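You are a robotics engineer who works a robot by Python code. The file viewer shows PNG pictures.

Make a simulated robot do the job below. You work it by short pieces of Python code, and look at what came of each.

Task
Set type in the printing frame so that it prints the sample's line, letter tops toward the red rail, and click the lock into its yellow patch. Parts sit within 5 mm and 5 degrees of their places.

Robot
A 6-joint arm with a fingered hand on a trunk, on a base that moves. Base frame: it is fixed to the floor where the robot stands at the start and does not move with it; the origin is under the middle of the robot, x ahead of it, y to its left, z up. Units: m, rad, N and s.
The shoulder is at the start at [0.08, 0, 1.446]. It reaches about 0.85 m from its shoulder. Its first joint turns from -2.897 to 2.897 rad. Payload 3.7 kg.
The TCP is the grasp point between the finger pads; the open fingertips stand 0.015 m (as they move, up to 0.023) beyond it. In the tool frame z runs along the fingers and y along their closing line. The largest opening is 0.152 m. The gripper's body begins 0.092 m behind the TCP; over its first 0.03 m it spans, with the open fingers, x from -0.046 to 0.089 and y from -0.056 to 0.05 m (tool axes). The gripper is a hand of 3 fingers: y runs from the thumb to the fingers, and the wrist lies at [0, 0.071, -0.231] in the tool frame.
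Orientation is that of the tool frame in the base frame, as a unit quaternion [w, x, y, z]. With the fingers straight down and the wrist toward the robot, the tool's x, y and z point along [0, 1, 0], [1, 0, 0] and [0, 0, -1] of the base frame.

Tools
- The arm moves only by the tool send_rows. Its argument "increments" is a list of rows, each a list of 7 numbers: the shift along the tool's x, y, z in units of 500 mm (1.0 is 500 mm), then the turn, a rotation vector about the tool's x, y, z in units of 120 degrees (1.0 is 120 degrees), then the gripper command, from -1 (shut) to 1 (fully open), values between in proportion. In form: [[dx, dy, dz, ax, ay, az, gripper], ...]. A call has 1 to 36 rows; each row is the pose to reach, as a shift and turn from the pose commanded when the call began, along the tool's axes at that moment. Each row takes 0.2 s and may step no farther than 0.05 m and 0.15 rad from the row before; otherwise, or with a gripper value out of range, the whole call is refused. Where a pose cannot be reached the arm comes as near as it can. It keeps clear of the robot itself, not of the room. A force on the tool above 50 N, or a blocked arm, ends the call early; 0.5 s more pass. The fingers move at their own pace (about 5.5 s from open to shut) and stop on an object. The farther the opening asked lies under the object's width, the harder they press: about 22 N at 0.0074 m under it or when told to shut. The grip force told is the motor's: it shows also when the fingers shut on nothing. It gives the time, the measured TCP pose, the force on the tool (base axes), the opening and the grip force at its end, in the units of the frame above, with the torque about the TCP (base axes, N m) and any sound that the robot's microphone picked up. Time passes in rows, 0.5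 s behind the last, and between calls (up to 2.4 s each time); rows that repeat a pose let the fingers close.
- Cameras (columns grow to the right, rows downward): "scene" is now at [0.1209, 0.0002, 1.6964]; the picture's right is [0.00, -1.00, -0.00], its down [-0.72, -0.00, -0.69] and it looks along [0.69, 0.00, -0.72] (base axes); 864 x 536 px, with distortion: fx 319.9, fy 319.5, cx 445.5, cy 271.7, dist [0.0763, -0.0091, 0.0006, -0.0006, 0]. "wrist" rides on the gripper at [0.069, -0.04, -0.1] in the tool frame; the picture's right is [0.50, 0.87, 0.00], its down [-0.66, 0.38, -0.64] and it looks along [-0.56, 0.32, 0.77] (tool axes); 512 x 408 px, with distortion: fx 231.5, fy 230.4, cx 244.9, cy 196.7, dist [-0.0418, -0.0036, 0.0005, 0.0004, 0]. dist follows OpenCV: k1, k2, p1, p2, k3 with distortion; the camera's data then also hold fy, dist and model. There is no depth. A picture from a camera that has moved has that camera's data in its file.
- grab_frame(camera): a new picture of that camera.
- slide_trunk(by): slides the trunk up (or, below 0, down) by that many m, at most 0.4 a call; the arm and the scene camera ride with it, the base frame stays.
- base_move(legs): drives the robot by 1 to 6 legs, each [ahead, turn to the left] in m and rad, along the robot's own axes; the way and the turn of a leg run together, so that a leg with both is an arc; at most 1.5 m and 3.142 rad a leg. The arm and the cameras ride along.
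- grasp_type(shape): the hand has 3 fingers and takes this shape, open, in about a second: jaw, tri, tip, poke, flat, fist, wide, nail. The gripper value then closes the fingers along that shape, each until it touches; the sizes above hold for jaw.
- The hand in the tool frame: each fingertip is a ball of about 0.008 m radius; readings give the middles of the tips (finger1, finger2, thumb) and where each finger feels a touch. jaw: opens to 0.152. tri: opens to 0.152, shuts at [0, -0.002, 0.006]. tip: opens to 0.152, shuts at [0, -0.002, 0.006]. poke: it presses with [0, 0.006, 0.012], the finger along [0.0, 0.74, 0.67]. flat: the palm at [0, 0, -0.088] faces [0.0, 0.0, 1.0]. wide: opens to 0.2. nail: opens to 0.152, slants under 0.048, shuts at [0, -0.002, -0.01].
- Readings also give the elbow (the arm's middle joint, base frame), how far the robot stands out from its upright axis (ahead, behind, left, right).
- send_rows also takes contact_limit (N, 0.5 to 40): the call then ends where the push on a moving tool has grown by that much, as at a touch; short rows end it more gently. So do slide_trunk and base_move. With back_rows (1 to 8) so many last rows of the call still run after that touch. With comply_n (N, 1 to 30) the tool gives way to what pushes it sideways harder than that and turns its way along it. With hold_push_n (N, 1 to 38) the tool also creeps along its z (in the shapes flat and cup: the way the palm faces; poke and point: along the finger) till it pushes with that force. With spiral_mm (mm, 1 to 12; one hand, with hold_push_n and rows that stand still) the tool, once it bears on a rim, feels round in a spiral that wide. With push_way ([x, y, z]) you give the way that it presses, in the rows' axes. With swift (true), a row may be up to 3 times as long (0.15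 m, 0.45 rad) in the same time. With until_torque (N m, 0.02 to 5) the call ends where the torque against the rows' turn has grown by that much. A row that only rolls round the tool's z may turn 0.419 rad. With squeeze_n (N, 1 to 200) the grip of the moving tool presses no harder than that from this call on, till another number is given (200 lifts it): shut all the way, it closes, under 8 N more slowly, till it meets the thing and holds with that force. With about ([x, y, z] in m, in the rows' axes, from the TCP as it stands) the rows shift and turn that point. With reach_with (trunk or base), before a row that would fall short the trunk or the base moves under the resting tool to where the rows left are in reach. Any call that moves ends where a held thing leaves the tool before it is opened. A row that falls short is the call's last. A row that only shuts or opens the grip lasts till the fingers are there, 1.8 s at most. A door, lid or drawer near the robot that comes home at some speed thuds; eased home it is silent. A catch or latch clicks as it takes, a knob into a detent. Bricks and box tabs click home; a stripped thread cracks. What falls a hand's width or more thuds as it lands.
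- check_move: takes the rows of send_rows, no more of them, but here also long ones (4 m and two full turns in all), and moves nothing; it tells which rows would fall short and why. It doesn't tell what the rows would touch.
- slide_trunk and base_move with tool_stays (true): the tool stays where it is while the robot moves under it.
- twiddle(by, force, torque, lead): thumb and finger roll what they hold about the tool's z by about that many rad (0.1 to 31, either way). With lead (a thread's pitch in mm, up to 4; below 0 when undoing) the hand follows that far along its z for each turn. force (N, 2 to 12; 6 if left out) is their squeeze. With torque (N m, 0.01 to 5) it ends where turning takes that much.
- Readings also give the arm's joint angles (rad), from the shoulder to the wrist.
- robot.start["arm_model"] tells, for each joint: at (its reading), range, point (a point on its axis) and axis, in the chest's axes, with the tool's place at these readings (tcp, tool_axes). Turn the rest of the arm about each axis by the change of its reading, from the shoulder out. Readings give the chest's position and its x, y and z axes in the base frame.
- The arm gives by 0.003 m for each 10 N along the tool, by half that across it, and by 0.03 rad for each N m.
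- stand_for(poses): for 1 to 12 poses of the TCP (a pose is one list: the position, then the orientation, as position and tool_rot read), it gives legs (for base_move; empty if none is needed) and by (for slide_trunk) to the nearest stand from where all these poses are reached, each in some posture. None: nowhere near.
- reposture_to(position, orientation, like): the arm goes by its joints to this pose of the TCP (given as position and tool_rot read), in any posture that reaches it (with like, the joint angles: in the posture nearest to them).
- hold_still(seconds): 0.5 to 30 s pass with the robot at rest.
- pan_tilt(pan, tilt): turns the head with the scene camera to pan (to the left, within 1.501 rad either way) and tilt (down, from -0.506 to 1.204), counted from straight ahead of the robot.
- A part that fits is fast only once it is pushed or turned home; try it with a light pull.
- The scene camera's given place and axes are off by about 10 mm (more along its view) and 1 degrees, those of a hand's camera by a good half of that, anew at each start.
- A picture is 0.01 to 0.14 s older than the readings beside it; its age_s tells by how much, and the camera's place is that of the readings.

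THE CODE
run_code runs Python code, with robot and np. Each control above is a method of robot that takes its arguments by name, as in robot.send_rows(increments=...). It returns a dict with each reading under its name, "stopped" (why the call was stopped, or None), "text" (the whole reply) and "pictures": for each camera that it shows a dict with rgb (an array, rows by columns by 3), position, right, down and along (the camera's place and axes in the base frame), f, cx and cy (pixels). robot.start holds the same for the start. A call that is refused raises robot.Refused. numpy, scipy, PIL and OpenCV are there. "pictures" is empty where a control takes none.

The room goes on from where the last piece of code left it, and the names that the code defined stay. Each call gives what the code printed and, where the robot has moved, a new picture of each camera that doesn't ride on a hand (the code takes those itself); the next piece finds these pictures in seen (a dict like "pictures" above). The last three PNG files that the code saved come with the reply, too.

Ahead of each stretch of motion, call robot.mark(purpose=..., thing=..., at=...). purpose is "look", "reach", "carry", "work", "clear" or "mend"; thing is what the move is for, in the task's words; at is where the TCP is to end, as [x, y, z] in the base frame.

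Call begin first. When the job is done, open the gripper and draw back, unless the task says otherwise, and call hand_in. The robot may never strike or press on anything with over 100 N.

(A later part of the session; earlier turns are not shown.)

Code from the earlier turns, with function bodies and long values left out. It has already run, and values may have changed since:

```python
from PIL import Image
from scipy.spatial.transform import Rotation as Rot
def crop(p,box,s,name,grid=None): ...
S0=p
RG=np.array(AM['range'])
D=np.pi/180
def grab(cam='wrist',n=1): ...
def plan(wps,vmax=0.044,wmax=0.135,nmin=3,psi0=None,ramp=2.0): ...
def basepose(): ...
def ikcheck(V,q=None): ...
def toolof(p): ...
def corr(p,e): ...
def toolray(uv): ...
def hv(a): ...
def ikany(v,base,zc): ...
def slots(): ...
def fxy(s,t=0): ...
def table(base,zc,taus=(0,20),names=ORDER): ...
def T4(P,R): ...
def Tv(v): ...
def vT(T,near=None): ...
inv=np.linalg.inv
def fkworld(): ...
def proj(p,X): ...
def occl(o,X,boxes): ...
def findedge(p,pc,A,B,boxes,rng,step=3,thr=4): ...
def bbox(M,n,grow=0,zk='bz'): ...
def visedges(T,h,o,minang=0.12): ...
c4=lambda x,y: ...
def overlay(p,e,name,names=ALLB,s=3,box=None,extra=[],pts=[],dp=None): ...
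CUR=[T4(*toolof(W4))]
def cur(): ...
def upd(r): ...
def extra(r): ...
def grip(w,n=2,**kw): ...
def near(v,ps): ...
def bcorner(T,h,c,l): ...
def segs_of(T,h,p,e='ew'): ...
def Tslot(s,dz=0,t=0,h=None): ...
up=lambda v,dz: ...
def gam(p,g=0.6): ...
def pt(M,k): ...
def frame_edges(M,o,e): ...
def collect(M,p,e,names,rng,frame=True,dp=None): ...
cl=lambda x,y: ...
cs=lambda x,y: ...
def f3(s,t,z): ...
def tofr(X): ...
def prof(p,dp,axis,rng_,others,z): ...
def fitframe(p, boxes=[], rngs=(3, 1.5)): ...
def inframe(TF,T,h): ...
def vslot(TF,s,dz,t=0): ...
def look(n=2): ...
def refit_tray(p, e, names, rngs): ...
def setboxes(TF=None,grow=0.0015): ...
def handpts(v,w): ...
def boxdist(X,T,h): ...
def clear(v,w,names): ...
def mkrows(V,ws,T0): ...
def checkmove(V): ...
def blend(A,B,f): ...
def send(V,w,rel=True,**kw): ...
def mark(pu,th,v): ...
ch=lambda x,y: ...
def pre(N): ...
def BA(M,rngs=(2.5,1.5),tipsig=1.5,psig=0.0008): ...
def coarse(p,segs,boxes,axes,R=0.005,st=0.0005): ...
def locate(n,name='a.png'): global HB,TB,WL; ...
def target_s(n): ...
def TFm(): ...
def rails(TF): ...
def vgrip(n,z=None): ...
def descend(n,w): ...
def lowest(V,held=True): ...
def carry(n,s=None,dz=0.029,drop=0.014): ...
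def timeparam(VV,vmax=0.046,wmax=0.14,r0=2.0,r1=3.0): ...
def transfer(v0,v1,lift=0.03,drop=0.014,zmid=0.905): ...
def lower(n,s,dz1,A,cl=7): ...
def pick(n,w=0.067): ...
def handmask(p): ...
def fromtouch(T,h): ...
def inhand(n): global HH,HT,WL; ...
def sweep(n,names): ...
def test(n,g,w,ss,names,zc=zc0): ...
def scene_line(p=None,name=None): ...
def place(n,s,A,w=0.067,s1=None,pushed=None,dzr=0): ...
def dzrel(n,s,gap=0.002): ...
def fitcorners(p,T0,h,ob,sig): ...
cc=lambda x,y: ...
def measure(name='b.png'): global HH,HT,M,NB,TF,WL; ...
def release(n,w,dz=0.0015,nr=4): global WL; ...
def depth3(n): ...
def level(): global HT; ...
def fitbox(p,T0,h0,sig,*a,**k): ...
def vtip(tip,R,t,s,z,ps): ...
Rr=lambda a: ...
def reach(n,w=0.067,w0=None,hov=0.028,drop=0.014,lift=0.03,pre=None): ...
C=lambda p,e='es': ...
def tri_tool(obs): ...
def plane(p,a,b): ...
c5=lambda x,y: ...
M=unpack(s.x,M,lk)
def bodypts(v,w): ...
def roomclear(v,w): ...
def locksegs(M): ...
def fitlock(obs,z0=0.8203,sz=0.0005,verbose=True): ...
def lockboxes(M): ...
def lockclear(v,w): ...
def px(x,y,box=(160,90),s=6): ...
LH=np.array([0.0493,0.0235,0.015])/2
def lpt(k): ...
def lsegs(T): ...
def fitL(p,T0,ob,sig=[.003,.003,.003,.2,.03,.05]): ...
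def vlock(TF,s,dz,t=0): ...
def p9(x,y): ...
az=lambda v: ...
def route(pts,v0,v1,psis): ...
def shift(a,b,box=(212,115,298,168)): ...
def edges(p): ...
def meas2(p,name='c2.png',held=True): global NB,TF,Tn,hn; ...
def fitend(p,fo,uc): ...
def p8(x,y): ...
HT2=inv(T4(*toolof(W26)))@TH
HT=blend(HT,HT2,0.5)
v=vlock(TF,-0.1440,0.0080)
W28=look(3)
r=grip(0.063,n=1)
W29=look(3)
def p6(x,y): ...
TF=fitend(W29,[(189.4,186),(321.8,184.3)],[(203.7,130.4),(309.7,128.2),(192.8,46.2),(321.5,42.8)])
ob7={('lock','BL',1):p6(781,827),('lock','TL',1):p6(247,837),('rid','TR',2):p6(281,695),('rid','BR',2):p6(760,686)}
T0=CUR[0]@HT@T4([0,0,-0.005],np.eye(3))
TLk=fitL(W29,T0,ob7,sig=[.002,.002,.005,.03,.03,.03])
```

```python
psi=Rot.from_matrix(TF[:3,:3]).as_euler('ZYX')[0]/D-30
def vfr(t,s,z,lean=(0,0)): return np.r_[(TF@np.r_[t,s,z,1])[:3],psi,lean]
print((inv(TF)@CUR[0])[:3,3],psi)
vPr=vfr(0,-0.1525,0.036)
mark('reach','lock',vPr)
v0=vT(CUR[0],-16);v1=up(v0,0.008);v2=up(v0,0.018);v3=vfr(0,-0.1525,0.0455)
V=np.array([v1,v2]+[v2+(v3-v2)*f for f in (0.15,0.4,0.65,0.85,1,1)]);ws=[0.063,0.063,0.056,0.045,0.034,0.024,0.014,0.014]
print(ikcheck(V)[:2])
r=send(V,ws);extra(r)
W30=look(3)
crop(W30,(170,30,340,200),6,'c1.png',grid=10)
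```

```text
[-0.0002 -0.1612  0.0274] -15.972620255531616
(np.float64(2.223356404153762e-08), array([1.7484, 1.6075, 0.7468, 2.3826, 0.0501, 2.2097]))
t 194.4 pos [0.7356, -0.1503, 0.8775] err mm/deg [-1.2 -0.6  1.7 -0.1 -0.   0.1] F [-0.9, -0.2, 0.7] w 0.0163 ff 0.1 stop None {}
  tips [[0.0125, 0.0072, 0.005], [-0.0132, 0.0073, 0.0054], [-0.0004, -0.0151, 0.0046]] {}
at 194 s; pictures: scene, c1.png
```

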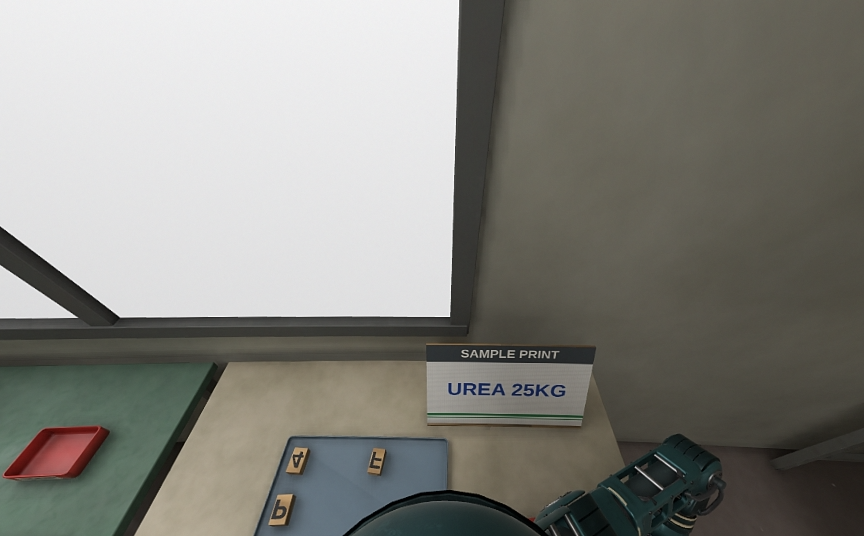

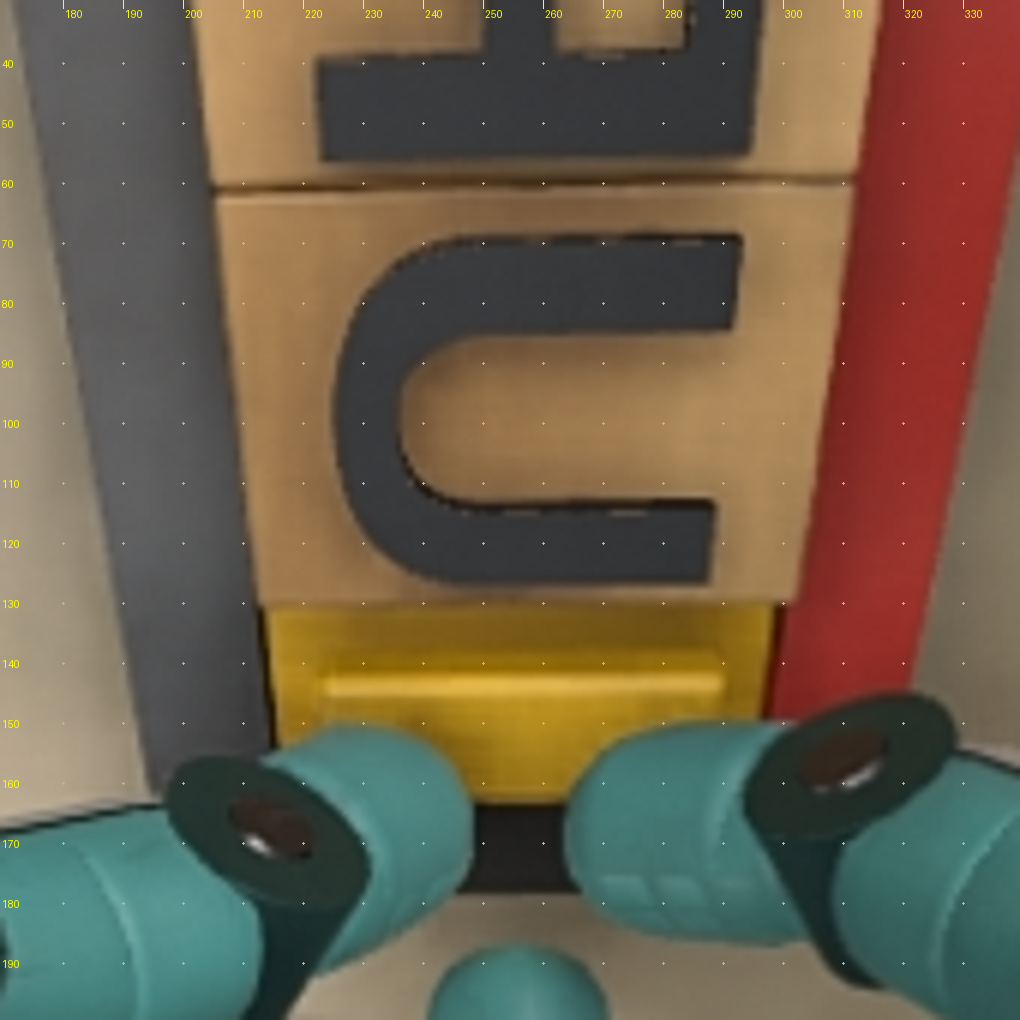

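```python
for t in r['fingertips']: print(((inv(TF)@CUR[0]@np.r_[t[0],t[1],t[2]+0.0105,1])[:3]*1e3).round(1))
vPr=vfr(0,-0.1520,0.030)
mark('work','lock',vfr(0,-0.152,0.037))
V=plan([vfr(0,-0.1520,0.042),vPr],vmax=0.0022,ramp=1.0)
r=send(V,0.014,contact_limit=22);print(r['text']);print((inv(TF)@CUR[0])[:3,3])
W31=look(3)
crop(W31,(170,30,340,200),6,'c1.png',grid=10)
```

```text
[  11.1 -145.6   31.7]
[  -1.7 -167.9   31.3]
[ -14.6 -145.6   32.2]
t 196.7 pos [0.7358, -0.1492, 0.8732] err mm/deg [ 0.7 -0.8 11.3  0.3 -0.3  0.1] F [0.4, -1.3, 5.7] w 0.0122 ff 0.1 stop stopped in row 9: the force on the tool changed by as much as was asked; the commanded pose now lies on the row's line, as far along as the tool got {'touch': [[0.0115, 0.0068, 0.0159], None, [0.0006, -0.0176, 0.0161]], 'heard': 'snap'}
t: 196.7
position: [0.7358, -0.1492, 0.8732]
tool_rot: [0.0, 0.798, 0.603, -0.003]
ft_force: [0.4, -1.3, 5.7]
torque: [0.02, 0.01, -0.04]
gripper_width: 0.0122
finger_force: 0.1
shape: jaw
fingertips: [[0.0134, 0.0079, 0.0073], [-0.0125, 0.0079, 0.0062], [0.0007, -0.0158, 0.0067]]
touch: [[0.0115, 0.0068, 0.0159], -, [0.0006, -0.0176, 0.0161]]
joint angles: [1.1, 0.494, 0.0, 0.922, -0.478, -1.936, -0.778]
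elbow: [0.6725, 0.0447, 1.1779]
joints allow a turn about the tool's z of: [0.698, -2.094]
trunk travel left (down, up): [-0.822, 0.018]
robot x, y, heading: [0.4874, 0.2003, 0.096]
stands out: [0.339, 0.268, 0.304, 0.453]
chest position: [0.4872, 0.2005, 1.4619]
chest axes: [[0.9953, 0.0964, 0.0006], [-0.0964, 0.9953, -0.0007], [-0.0006, 0.0006, 1.0]]
head pan, tilt: [0.005, 0.806]
heard: snap
stopped in row 9: the force on the tool changed by as much as was asked; the commanded pose now lies on the row's line, as far along as the tool got
[ 0.0004 -0.1529  0.0413]
at 197 s; pictures: scene, c1.png
```

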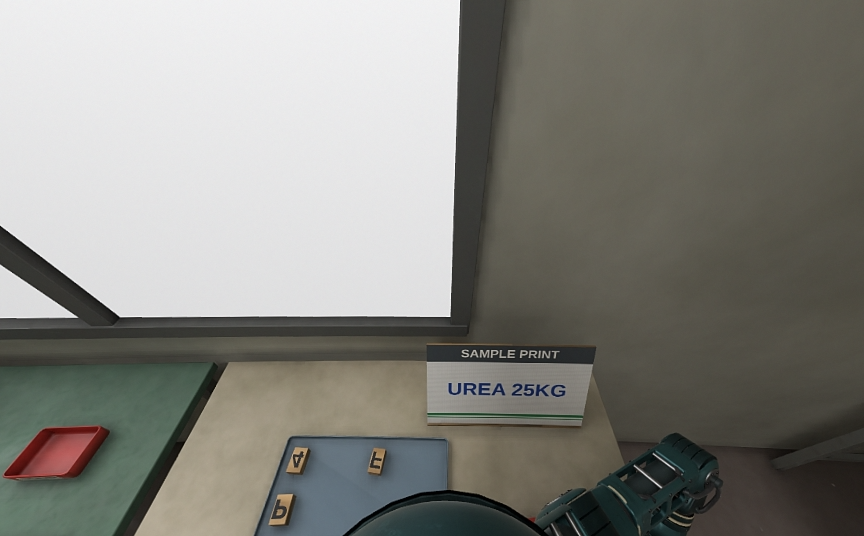

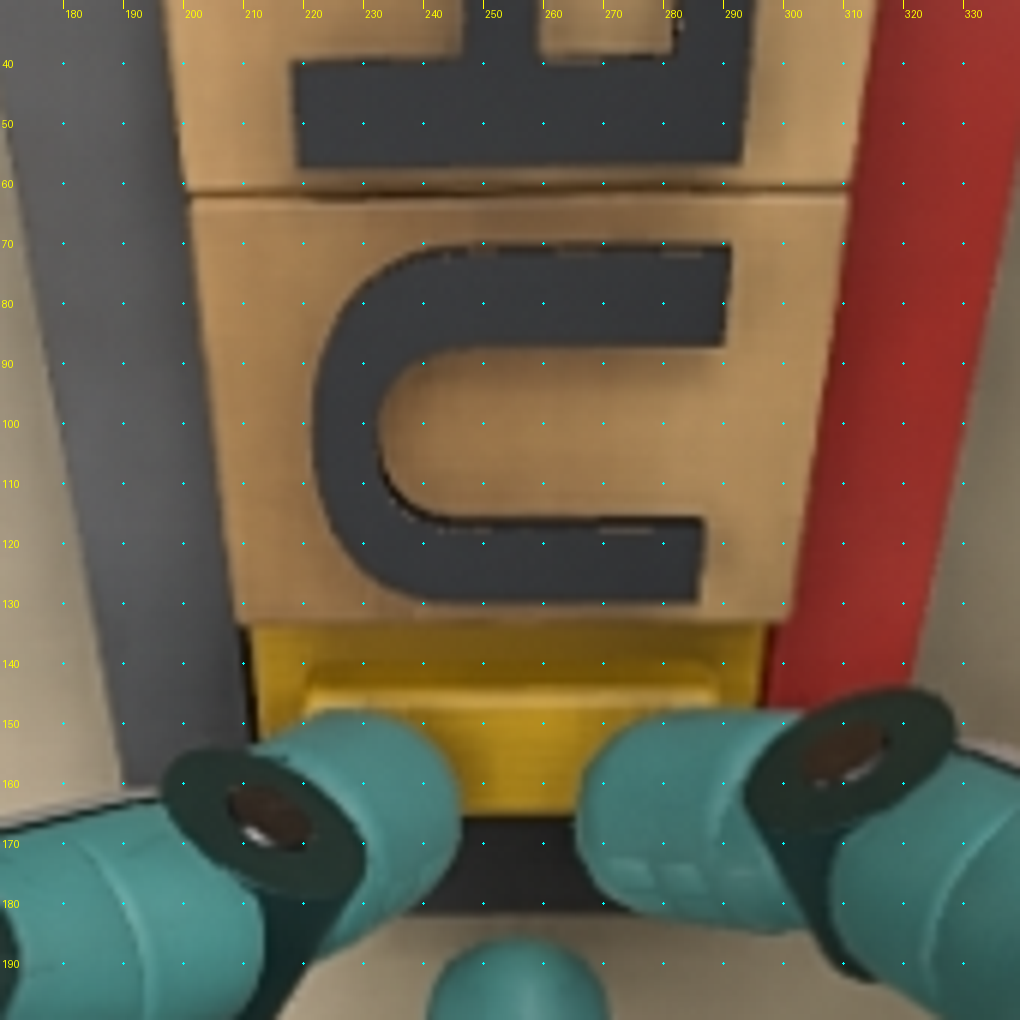

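```python
vG=vfr(0,-0.1608,0.0290)
mark('reach','lock',vG)
v0=vT(CUR[0],-16);v1=up(v0,0.0035);v2=vfr(0,-0.1608,0.0445);v3=vfr(0,-0.1608,0.034)
V=np.array([v1]+[v1+(v2-v1)*f for f in (0.15,0.33,0.5,0.67,0.85,1)]+[v2+(v3-v2)*f for f in (0.2,0.6,1)]);ws=[0.014,0.022,0.03,0.038,0.046,0.054,0.062,0.062,0.062,0.062]
print(ikcheck(V)[:2])
r=send(V,ws);extra(r)
W32=look(4)
crop(W32,(170,30,340,200),6,'c1.png',grid=10)
crop(W32,(195,115,320,185),9,'c2.png',grid=10)
```

```text
(np.float64(2.1810781247436795e-08), array([1.7566, 1.6162, 0.758 , 2.3822, 0.0628, 2.2202]))
t 199.0 pos [0.7382, -0.1562, 0.8619] err mm/deg [-0.3  1.2 -3.1 -0.   0.5 -0.2] F [-0.1, -0.5, 1.1] w 0.0619 ff 0.0 stop None {}
  tips [[0.0343, 0.0196, 0.0057], [-0.0337, 0.0201, 0.0062], [0.0002, -0.0391, 0.006]] {}
at 199 s; pictures: scene, c1.png, c2.png
```

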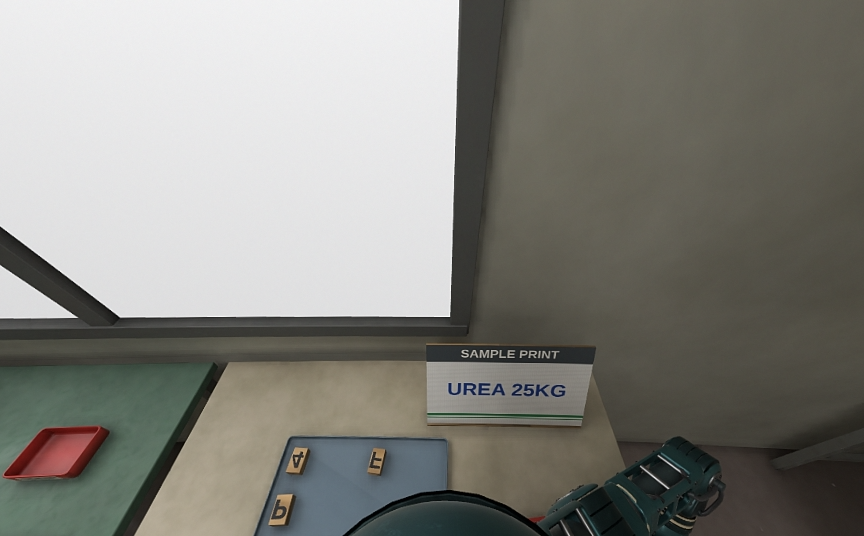

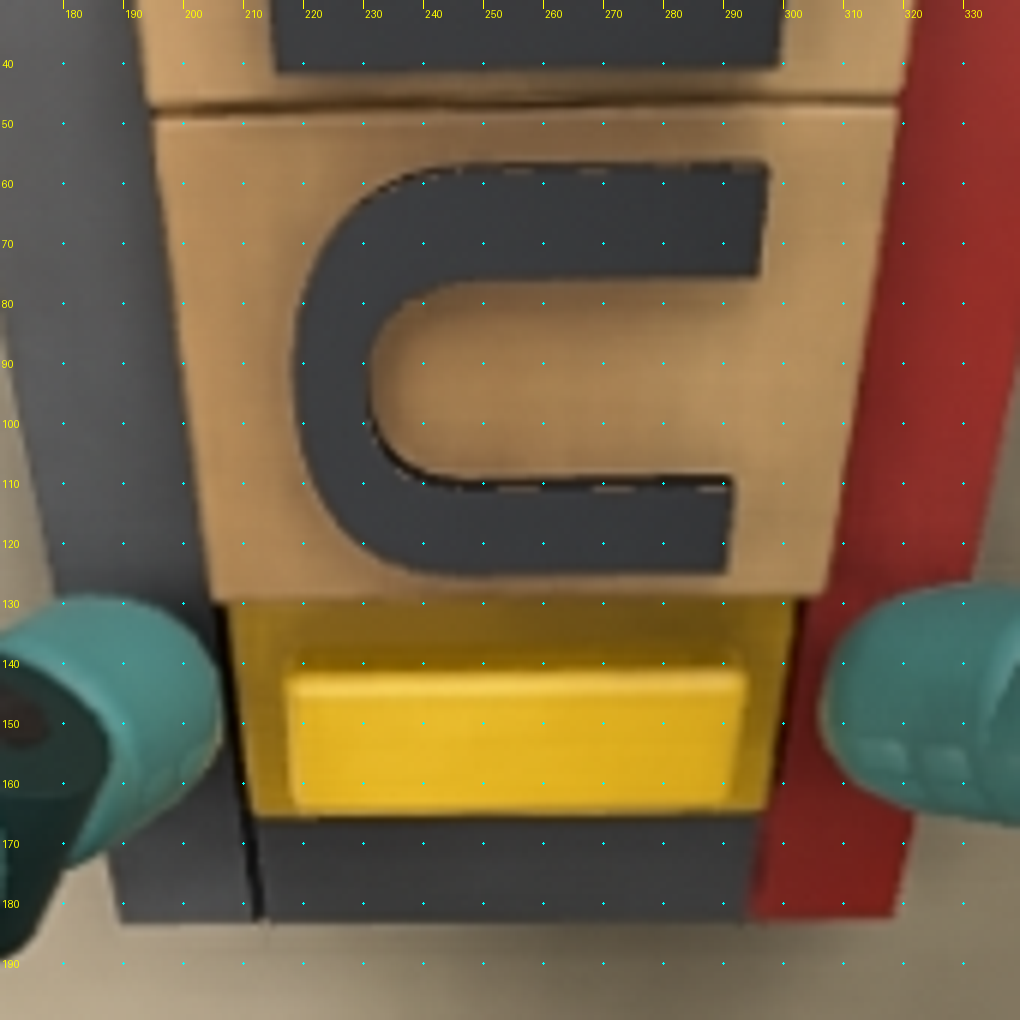

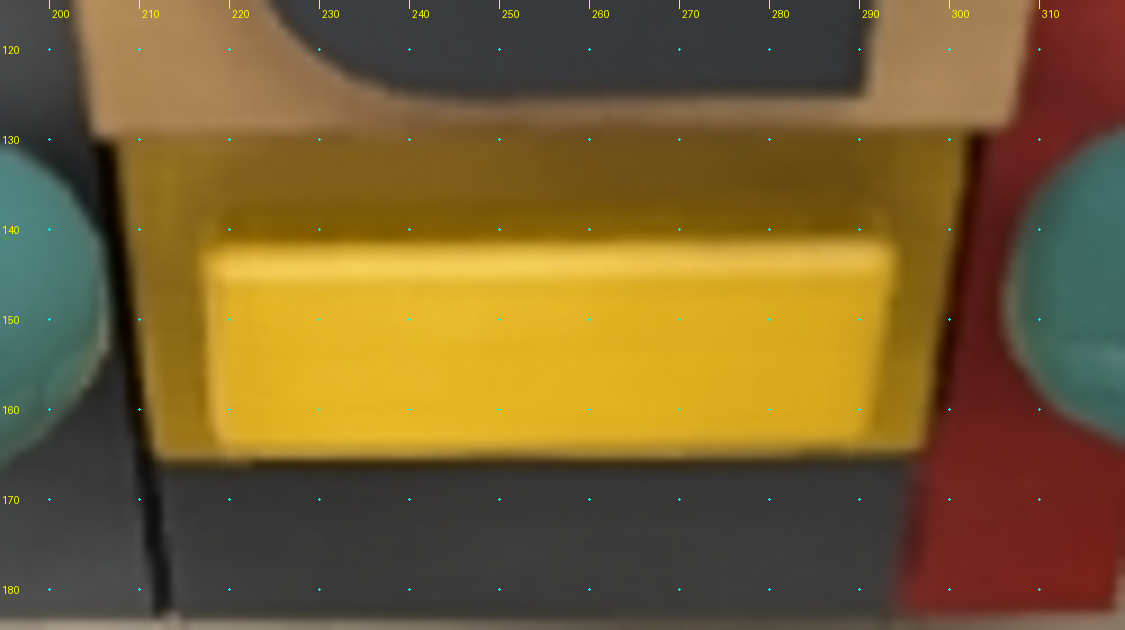

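```python
TF=fitend(W32,[(189.3,183.3),(318.6,182.3)],[(204.8,129.7),(307,128.5),(194.7,48.4),(319.3,46.4)])
def p9(x,y): return px(x,y,(195,115),9)
ob8={('lock','BL',1):p9(924,453),('lock','TL',1):p9(155,463),('rid','TR',2):p9(200,260),('rid','BR',2):p9(897,252)}
TLk2=fitL(W32,TLk,ob8,sig=[.002,.002,.005,.03,.03,.03]);A=inframe(TF,TLk2,LH)
print((inv(TF)@CUR[0])[:3,3],vT(CUR[0],-16))
for t in r['fingertips']: print(((inv(TF)@CUR[0]@np.r_[t[0],t[1],t[2]+0.0105,1])[:3]*1e3).round(1))
```

```text
[  -1.9   -2.1   -0.6    0.8 -131.4    0.3] [ 0.4 -0.  -0.2 -0.1  0.1  0.3 -0.2  0.4 -0.  -0.4 -0.  -0.2]
  corners [ 0.1 -0.2 -1.4] [-0.4  0.4  0.3] sd [0.1 0.4 0.6] [0.7 0.7 0.4] [-0.2  0.1  0.2  0.  -0.2 -0.   0.2 -0.1]
  in frame: t 0.0 s -145.0 bottom 0.5 ypr [179.8  -0.7   0.1] faces -156.8 -133.3
[ 0.0004 -0.1601  0.0311] [  0.7406  -0.1559   0.8615 -15.9965   0.4538  -0.1997]
[  34.7 -140.1   15.2]
[   1.  -199.2   14.1]
[ -33.2 -140.2   14.5]
at 199 s; pictures: none, as the robot has not moved
```

```python
vG=vfr(-0.0002,-0.1600,0.0288)
r=send(plan([vG],vmax=0.002,nmin=2),0.060,contact_limit=3)
r=grip(0,n=1,squeeze_n=8)
print((inv(TF)@CUR[0])[:3,3])
for c in r.get('touch',[]):
    if c: print(((inv(TF)@CUR[0]@np.r_[c,1])[:3]*1e3).round(1))
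W33=look(3)
crop(W33,(170,30,340,200),6,'c1.png',grid=10)
```

```text
t 199.8 pos [0.7394, -0.1577, 0.8592] err mm/deg [-1.5 -0.5  1.1 -0.1 -0.2 -0.3] F [-0.3, 0.7, 0.0] w 0.0606 ff 0.1 stop None {}
t 202.5 F [-0.1, 1.1, 1.8] w 0.0361 ff 7.9 stop None
  tips [[0.028, 0.0164, 0.0062], [0.0013, -0.0003, 0.0013], [0.0003, -0.031, 0.0058]] {'mean force': [0.09, 0.34, 0.76], 'touch': [[0.0292, 0.0119, 0.0138], None, [0.0016, -0.0286, 0.0093]]}
[-0.0007 -0.1604  0.0301]
[  24.3 -141.2   16.3]
[ -24.6 -144.7   20.6]
at 203 s; pictures: scene, c1.png
```

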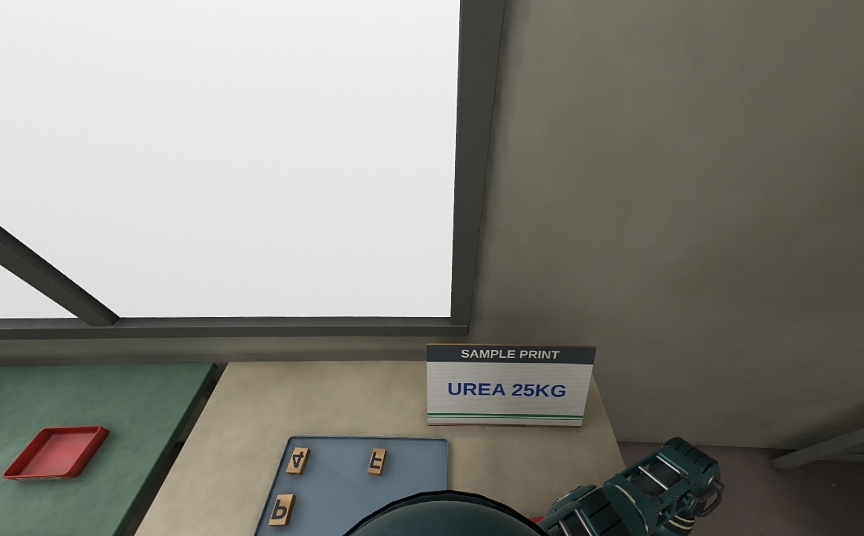

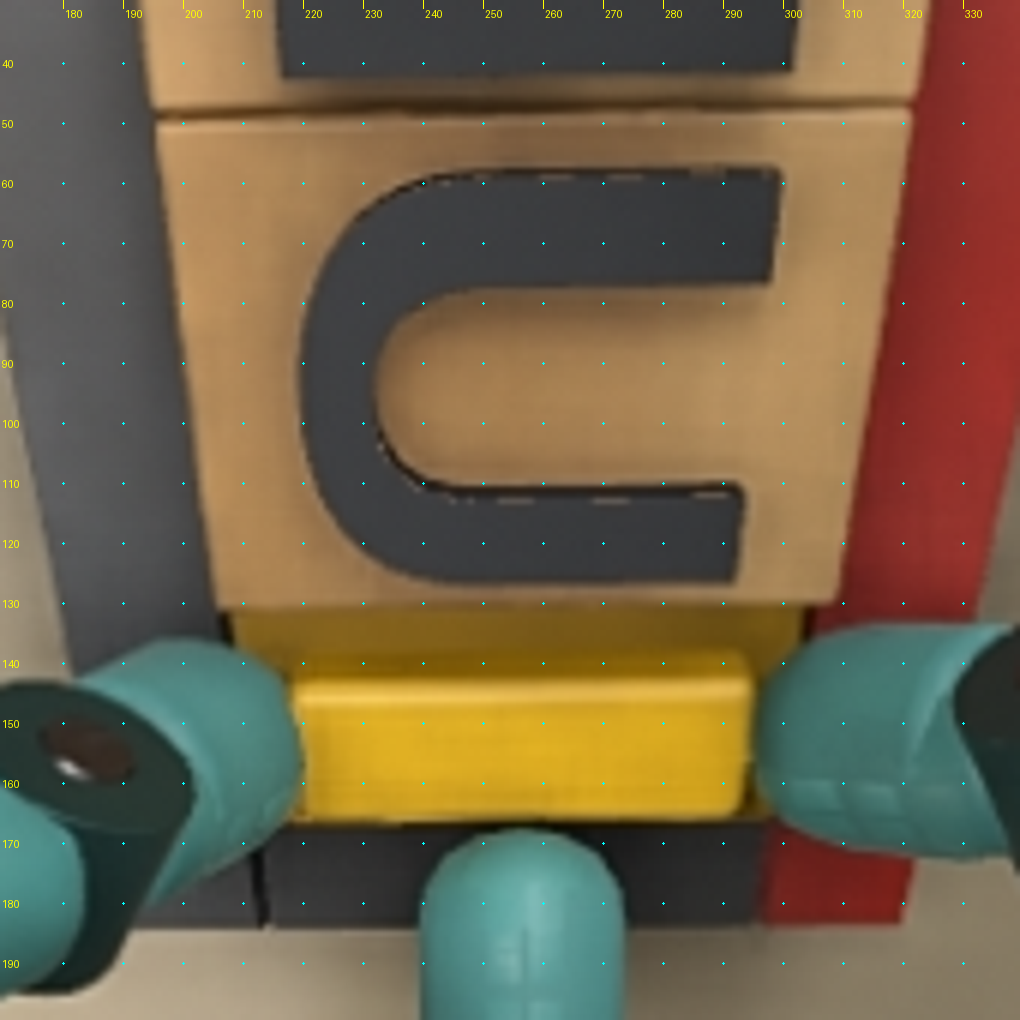

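```python
v0=vT(CUR[0],-16);mark('work','lock',up(v0,0.003))
V=np.array([up(v0,d) for d in (0.0006,0.0012,0.0018,0.0024,0.003)])
r=send(V,0,contact_limit=3);extra(r)
print((inv(TF)@CUR[0])[:3,3])
W34=look(3)
crop(W34,(170,30,340,200),6,'c1.png',grid=10)
```

```text
t 204.2 pos [0.7392, -0.1556, 0.8613] err mm/deg [ 0.7  0.4 -1.7 -0.  -0.1 -0.1] F [-0.4, 1.7, -0.7] w 0.034 ff 7.8 stop stopped in row 5: the force on the tool changed by as much as was asked; the commanded pose now lies on the row's line, as far along as the tool got {'touch': [[0.0286, 0.0115, 0.0153], [0.0079, -0.0041, 0.0049], [0.0029, -0.0261, 0.0065]]}
  tips [[0.028, 0.0164, 0.0062], [0.0032, -0.002, 0.0008], [0.0003, -0.031, 0.0058]] {'touch': [[0.0286, 0.0115, 0.0153], [0.0079, -0.0041, 0.0049], [0.0029, -0.0261, 0.0065]], 'stopped in row 5': "the force on the tool changed by as much as was asked; the commanded pose now lies on the row's line, as far along as the tool got"}
[ 0.0001 -0.1602  0.0314]
at 204 s; pictures: scene, c1.png
```

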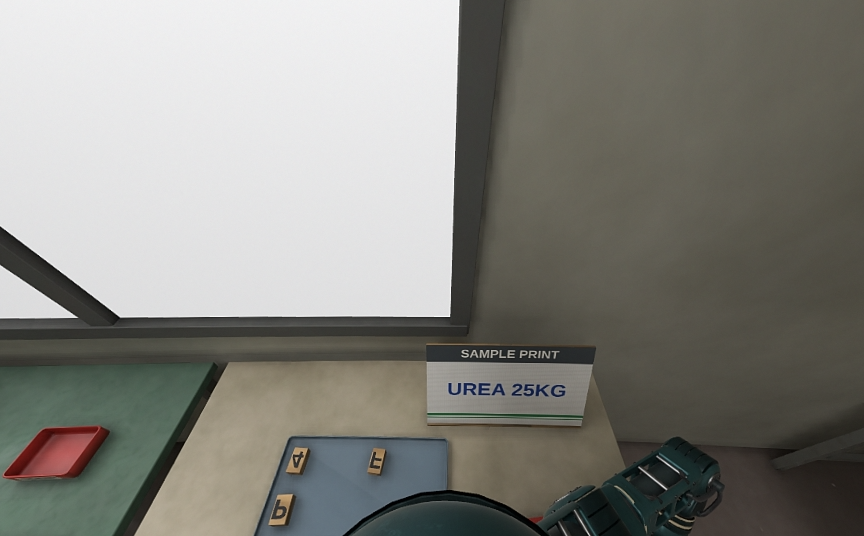

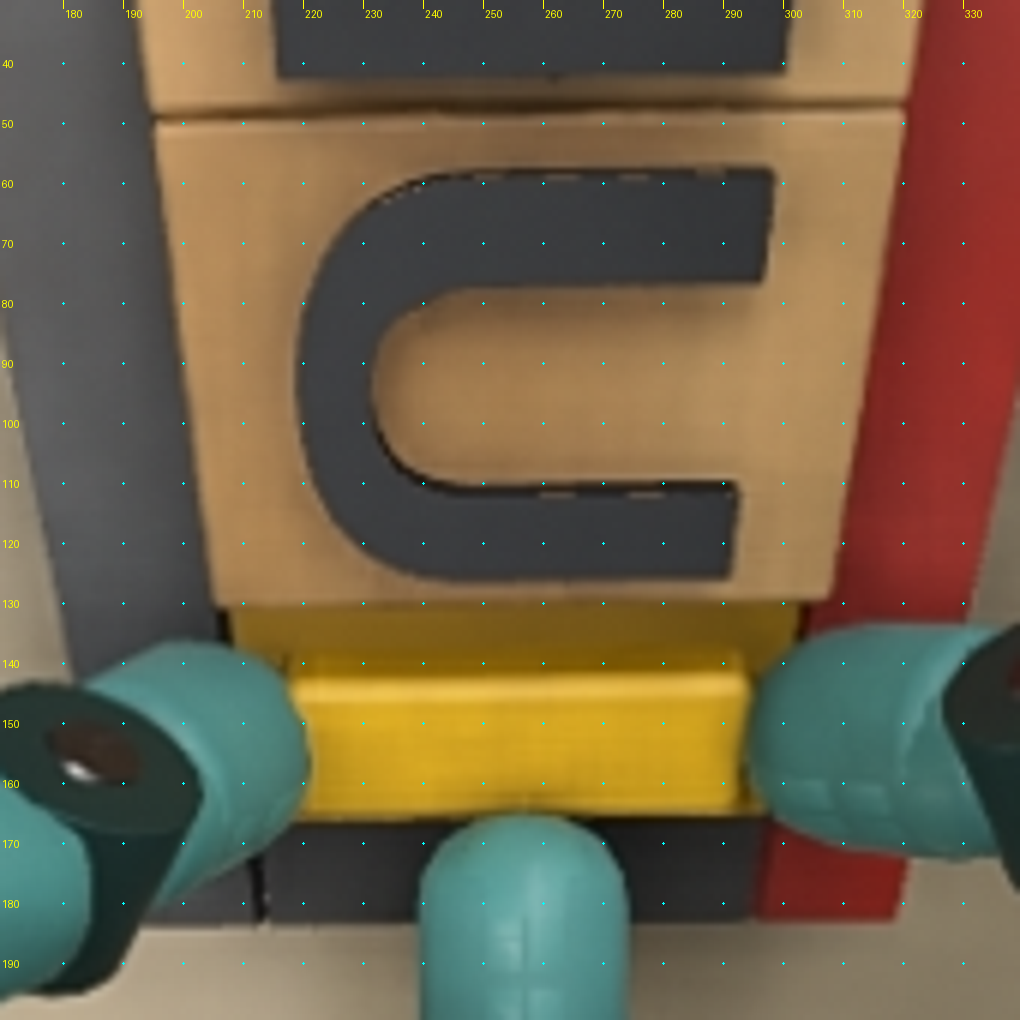

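```python
b,zc=basepose()
def camat(v):
    T=Tv(v);T1=T4(*toolof(W34));Dm=T@inv(T1);p=dict(corr(W34,M['ew']))
    p['position']=Dm[:3,:3]@np.array(p['position'])+Dm[:3,3]
    for k in ('right','down','along'): p[k]=Dm[:3,:3]@np.array(p[k])
    return p
FC=np.array([(TF@np.r_[t,s,0.024,1])[:3] for t in (-0.03,0.03) for s in (-0.165,0.165)])
res=[]
for s in (-0.2,-0.16,-0.12,-0.08):
  for t in (-0.03,0.0,0.04,0.08):
    for z in (0.14,0.18,0.22):
      for dps in (-20,0,20):
        v=vfr(t,s,z);v[3]+=dps
        for lam in range(20,70,4):
            m=v.copy();m[4:]=lam*np.cross(hv(az(m)),[0,0,1])[:2]
            q,er=ikany(m,b,zc)
            if er<1e-3 and q[5]>RG[5,0]+0.04 and q[3]>0.3: break
        else: continue
        uv=proj(camat(m),FC);mg=min(uv[:,0].min(),512-uv[:,0].max(),uv[:,1].min())
        res.append((round(mg),s,t,z,dps,lam,uv.round().tolist(),min(roomclear(m,0.08).values())))
res.sort(reverse=True)
for x in res[:14]: print(x)
```

```text
(-999, -0.08, 0.08, 0.22, 20, 48, [[68.0, -30.0], [-999.0, -999.0], [144.0, -18.0], [-999.0, -999.0]], 170)
(-999, -0.08, 0.08, 0.22, 0, 52, [[49.0, 40.0], [-999.0, -999.0], [114.0, 22.0], [-999.0, -999.0]], 166)
(-999, -0.08, 0.08, 0.22, -20, 56, [[56.0, 109.0], [-999.0, -999.0], [100.0, 72.0], [-999.0, -999.0]], 168)
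(-999, -0.08, 0.08, 0.18, 20, 40, [[86.0, 35.0], [-999.0, -999.0], [157.0, 47.0], [-999.0, -999.0]], 152)
(-999, -0.08, 0.08, 0.18, 0, 44, [[84.0, 91.0], [-999.0, -999.0], [146.0, 76.0], [-999.0, -999.0]], 150)
(-999, -0.08, 0.08, 0.18, -20, 48, [[98.0, 142.0], [-999.0, -999.0], [143.0, 109.0], [-999.0, -999.0]], 150)
(-999, -0.08, 0.08, 0.14, 20, 32, [[94.0, 90.0], [-999.0, -999.0], [165.0, 102.0], [-999.0, -999.0]], 135)
(-999, -0.08, 0.08, 0.14, 0, 40, [[99.0, 131.0], [-999.0, -999.0], [162.0, 117.0], [-999.0, -999.0]], 128)
(-999, -0.08, 0.08, 0.14, -20, 44, [[121.0, 172.0], [-999.0, -999.0], [168.0, 141.0], [-999.0, -999.0]], 129)
(-999, -0.08, 0.04, 0.22, 20, 44, [[147.0, -12.0], [-999.0, -999.0], [211.0, 5.0], [-999.0, -999.0]], 205)
(-999, -0.08, 0.04, 0.22, 0, 52, [[109.0, 12.0], [-999.0, -999.0], [172.0, -1.0], [-999.0, -999.0]], 200)
(-999, -0.08, 0.04, 0.22, -20, 56, [[93.0, 64.0], [-999.0, -999.0], [141.0, 27.0], [-999.0, -999.0]], 202)
(-999, -0.08, 0.04, 0.18, 20, 36, [[153.0, 51.0], [-999.0, -999.0], [214.0, 65.0], [-999.0, -999.0]], 186)
(-999, -0.08, 0.04, 0.18, 0, 44, [[137.0, 70.0], [-999.0, -999.0], [197.0, 59.0], [-999.0, -999.0]], 180)
at 204 s; pictures: none, as the robot has not moved
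```

```python
def leaned(v,mg=0.05,l0=0):
    for lam in range(l0,70,1):
        m=v.copy();m[4:]=lam*np.cross(hv(az(m)),[0,0,1])[:2]
        q,er=ikany(m,b,zc)
        if er<1e-3 and q[5]>RG[5,0]+mg: return m,lam
v0=vT(CUR[0],-16)
vE,lE=leaned(vfr(0,-0.185,0.16),0.08);print(vE,lE)
fs=np.linspace(0,1,41);VV=[]
for f in fs:
    g=np.clip((f-0.1)/0.9,0,1);m=v0+(vE-v0)*g;m[2]=v0[2]+(vE[2]-v0[2])*f;m[4:]=v0[4:]+(vE[4:]-v0[4:])*g**0.8;VV.append(m)
V=timeparam(np.array(VV),vmax=0.025,wmax=0.11,r0=2.5,r1=2)
er,m,qs=ikcheck(V);print(len(V),er,m.round(2),lowest(V,False).round(3));assert er<1e-3
mark('clear','lock',vE)
r=grip(0.062,n=1)
W35=look(4)
r=send(V,np.linspace(0.062,0.10,len(V)),rel=False);extra(r)
W36=look(3)
crop(W35,(170,30,340,200),6,'c1.png',grid=10)
Image.fromarray(W36['rgb']).resize((1024,816),Image.BICUBIC).save('c2.png')
Image.fromarray(S0['rgb']).save('c3.png')
```

```text
[  0.7462  -0.1802   0.9904 -15.9726 -31.792  -14.638 ] 35
9 4.317370696381533e-08 [1.75 1.3  0.71 2.3  0.03 2.21] [0.849 0.859 0.869 0.884 0.901 0.919 0.939 0.954 0.959]
t 205.8 F [-0.3, 0.8, 0.5] w 0.0627 ff 0.0 stop None
  tips [[0.0355, 0.0192, 0.0059], [-0.0337, 0.0184, 0.0065], [0.0007, -0.0399, 0.0057]] {'mean force': [-0.13, -0.17, -0.24]}
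t 208.0 pos [0.744, -0.1808, 0.9897] err mm/deg [-1.8 -0.3 -0.7  0.  -0.1  0.3] F [0.2, -0.3, -0.2] w 0.0991 ff 0.0 stop None {}
  tips [[0.0504, 0.0293, 0.0066], [-0.0503, 0.0298, 0.0059], [0.0005, -0.0574, 0.0056]] {}
at 208 s; pictures: scene, c1.png, c2.png, c3.png
```

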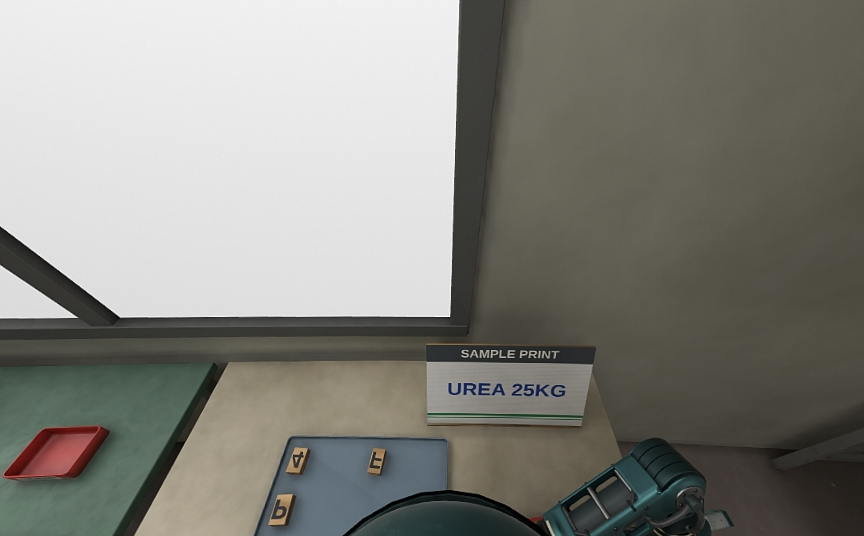

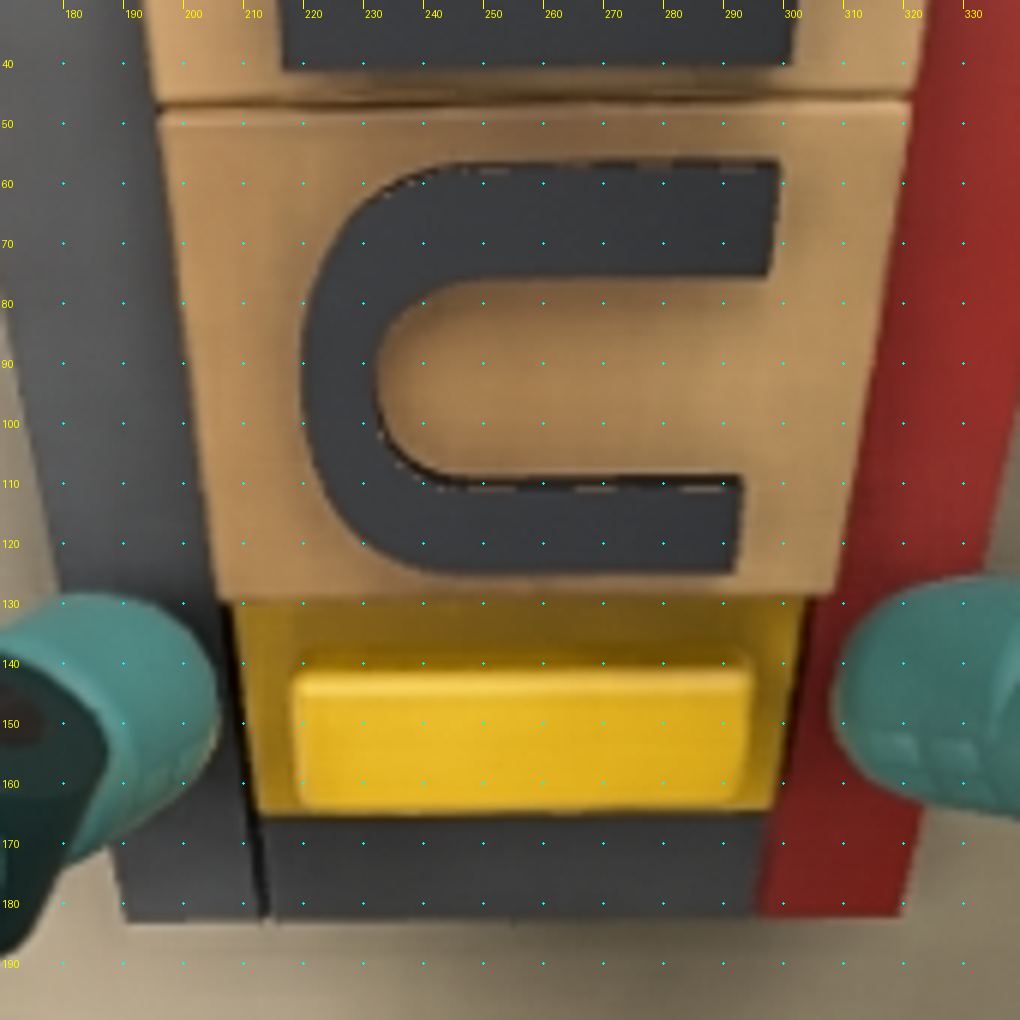

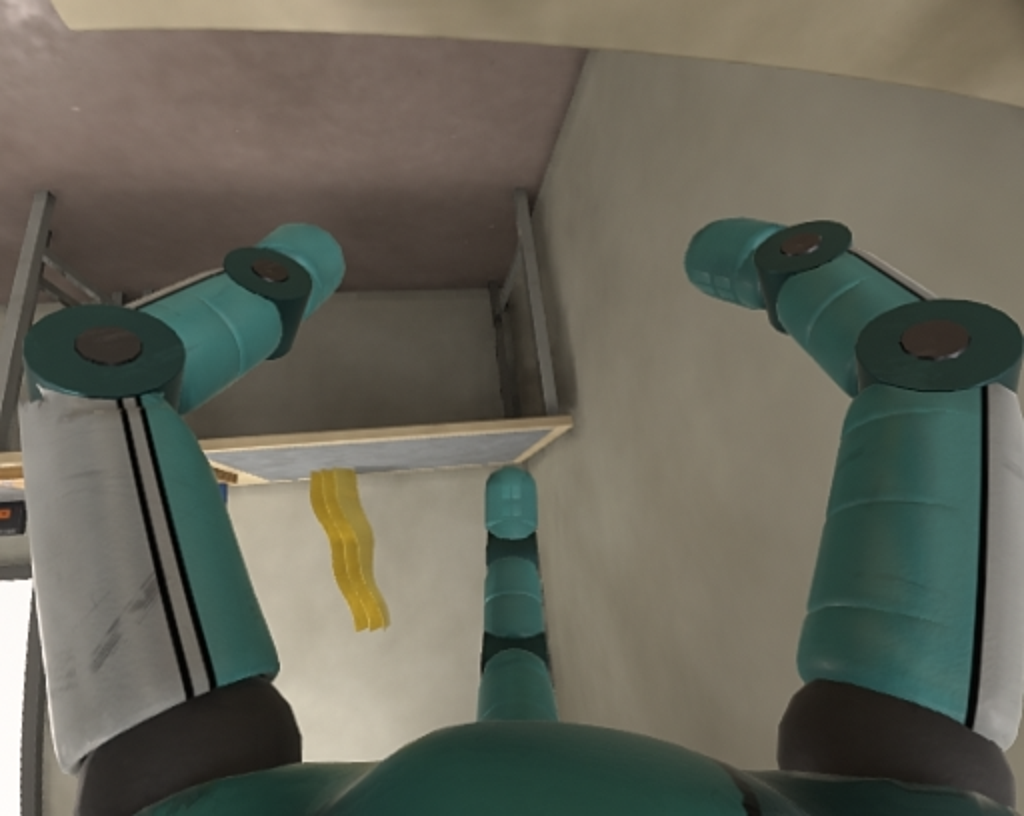

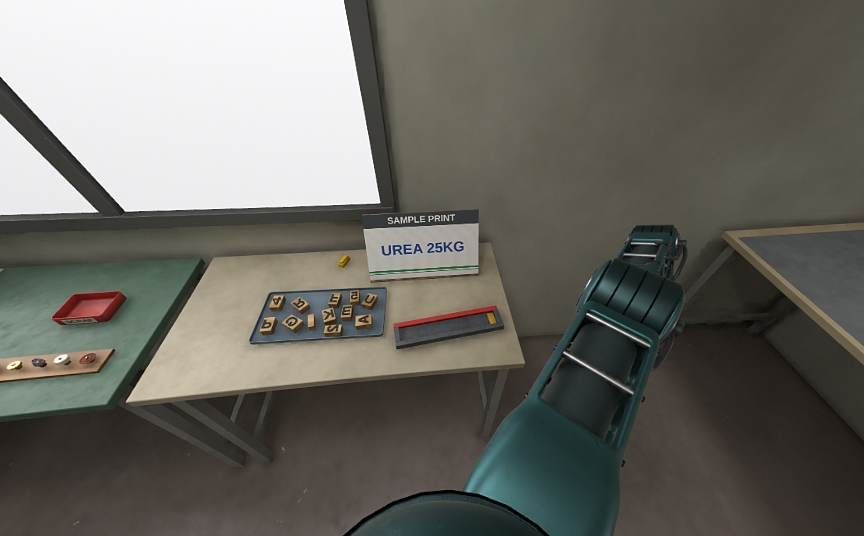

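```python
vF=vT(CUR[0],-16);vF[:3]-=0.22*hv(b[2]/D)
mark('clear','printing frame',vF)
r=upd(robot.base_move(legs=[[-0.22,0]]));print(r['stopped'],r.get('heard'),r['robot x, y, heading'])
S12=grab('scene',6)
uv=proj(corr(S12,M['es']),FC);print(uv)
u0,v0_=uv.min(0).astype(int)-22;u1,v1_=uv.max(0).astype(int)+22
crop(S12,(u0,v0_,u1,v1_),8,'c1.png')
crop(S12,(280,250,660,470),3,'c2.png')
```

```text
None None [0.2656, 0.1833, 0.1]
[[601.1544 427.0377]
 [471.1897 442.3971]
 [590.1322 402.4873]
 [466.9567 416.4426]]
at 210 s; pictures: scene, c1.png, c2.png
```

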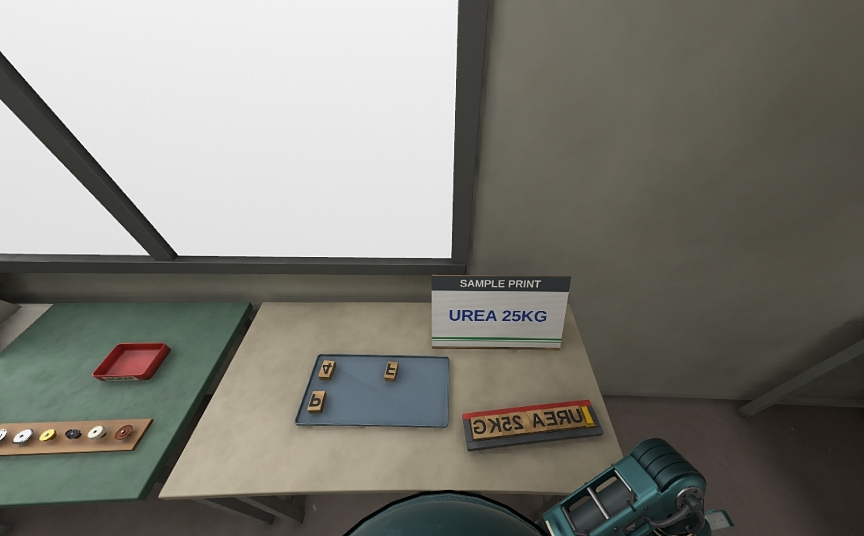

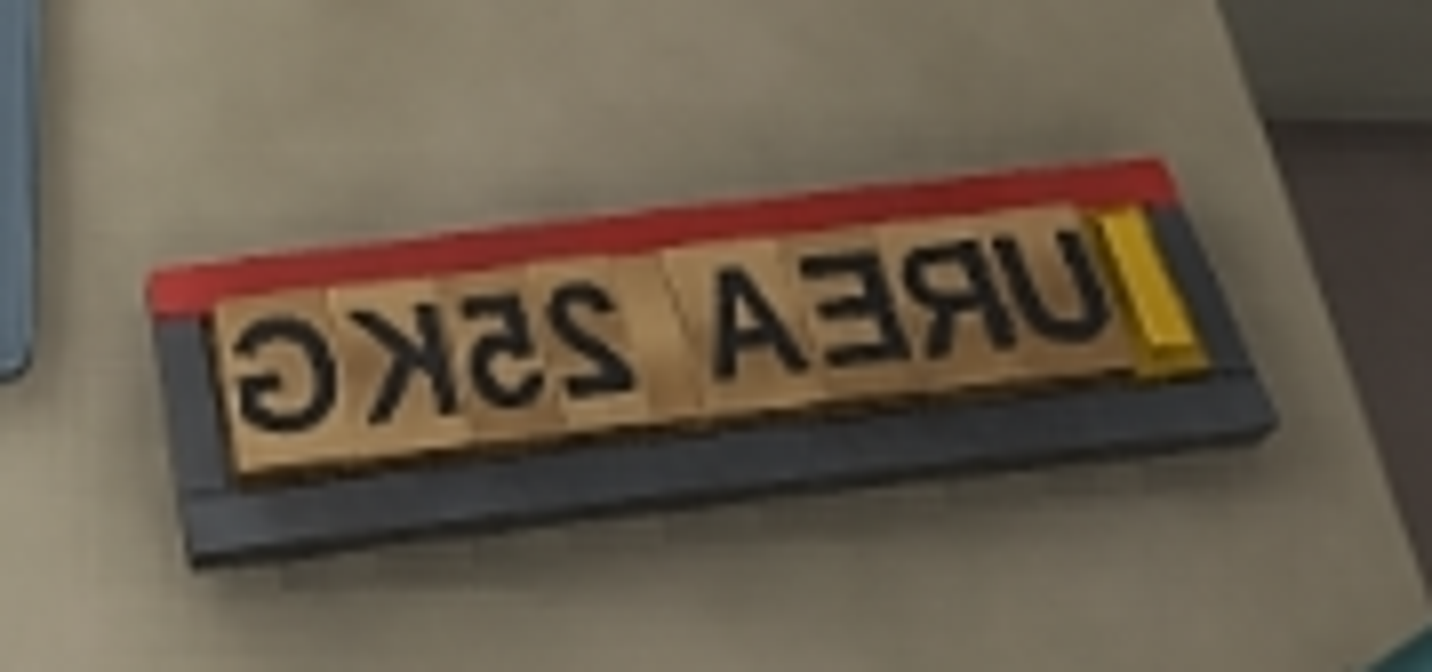

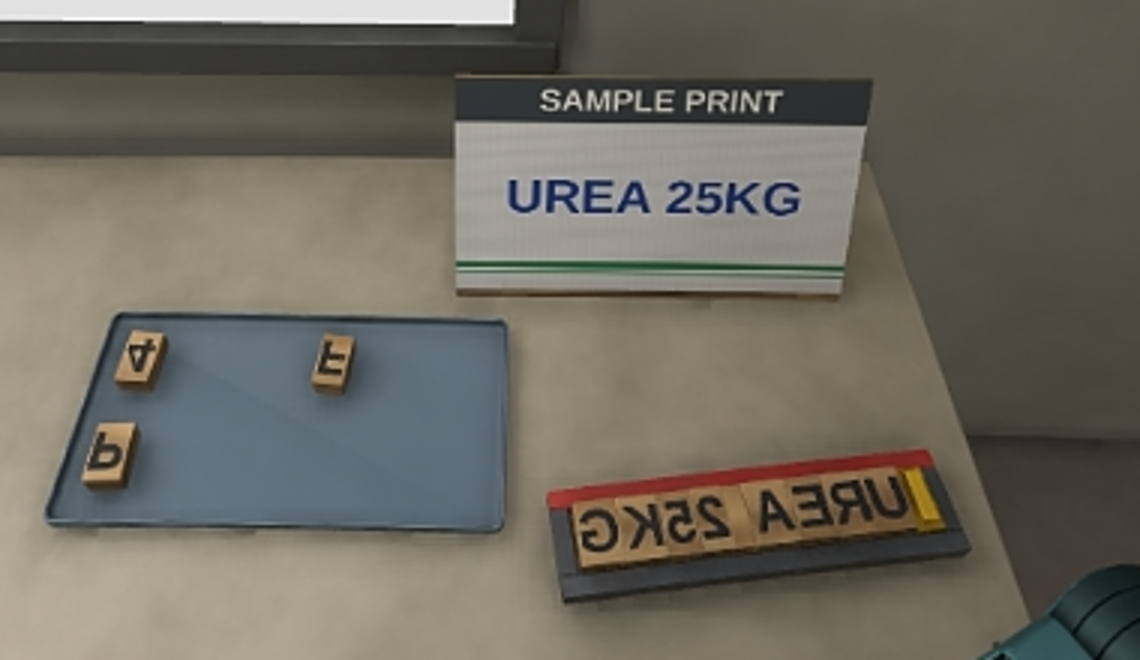

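Request:
hand_in()

```text
Handed in.
```

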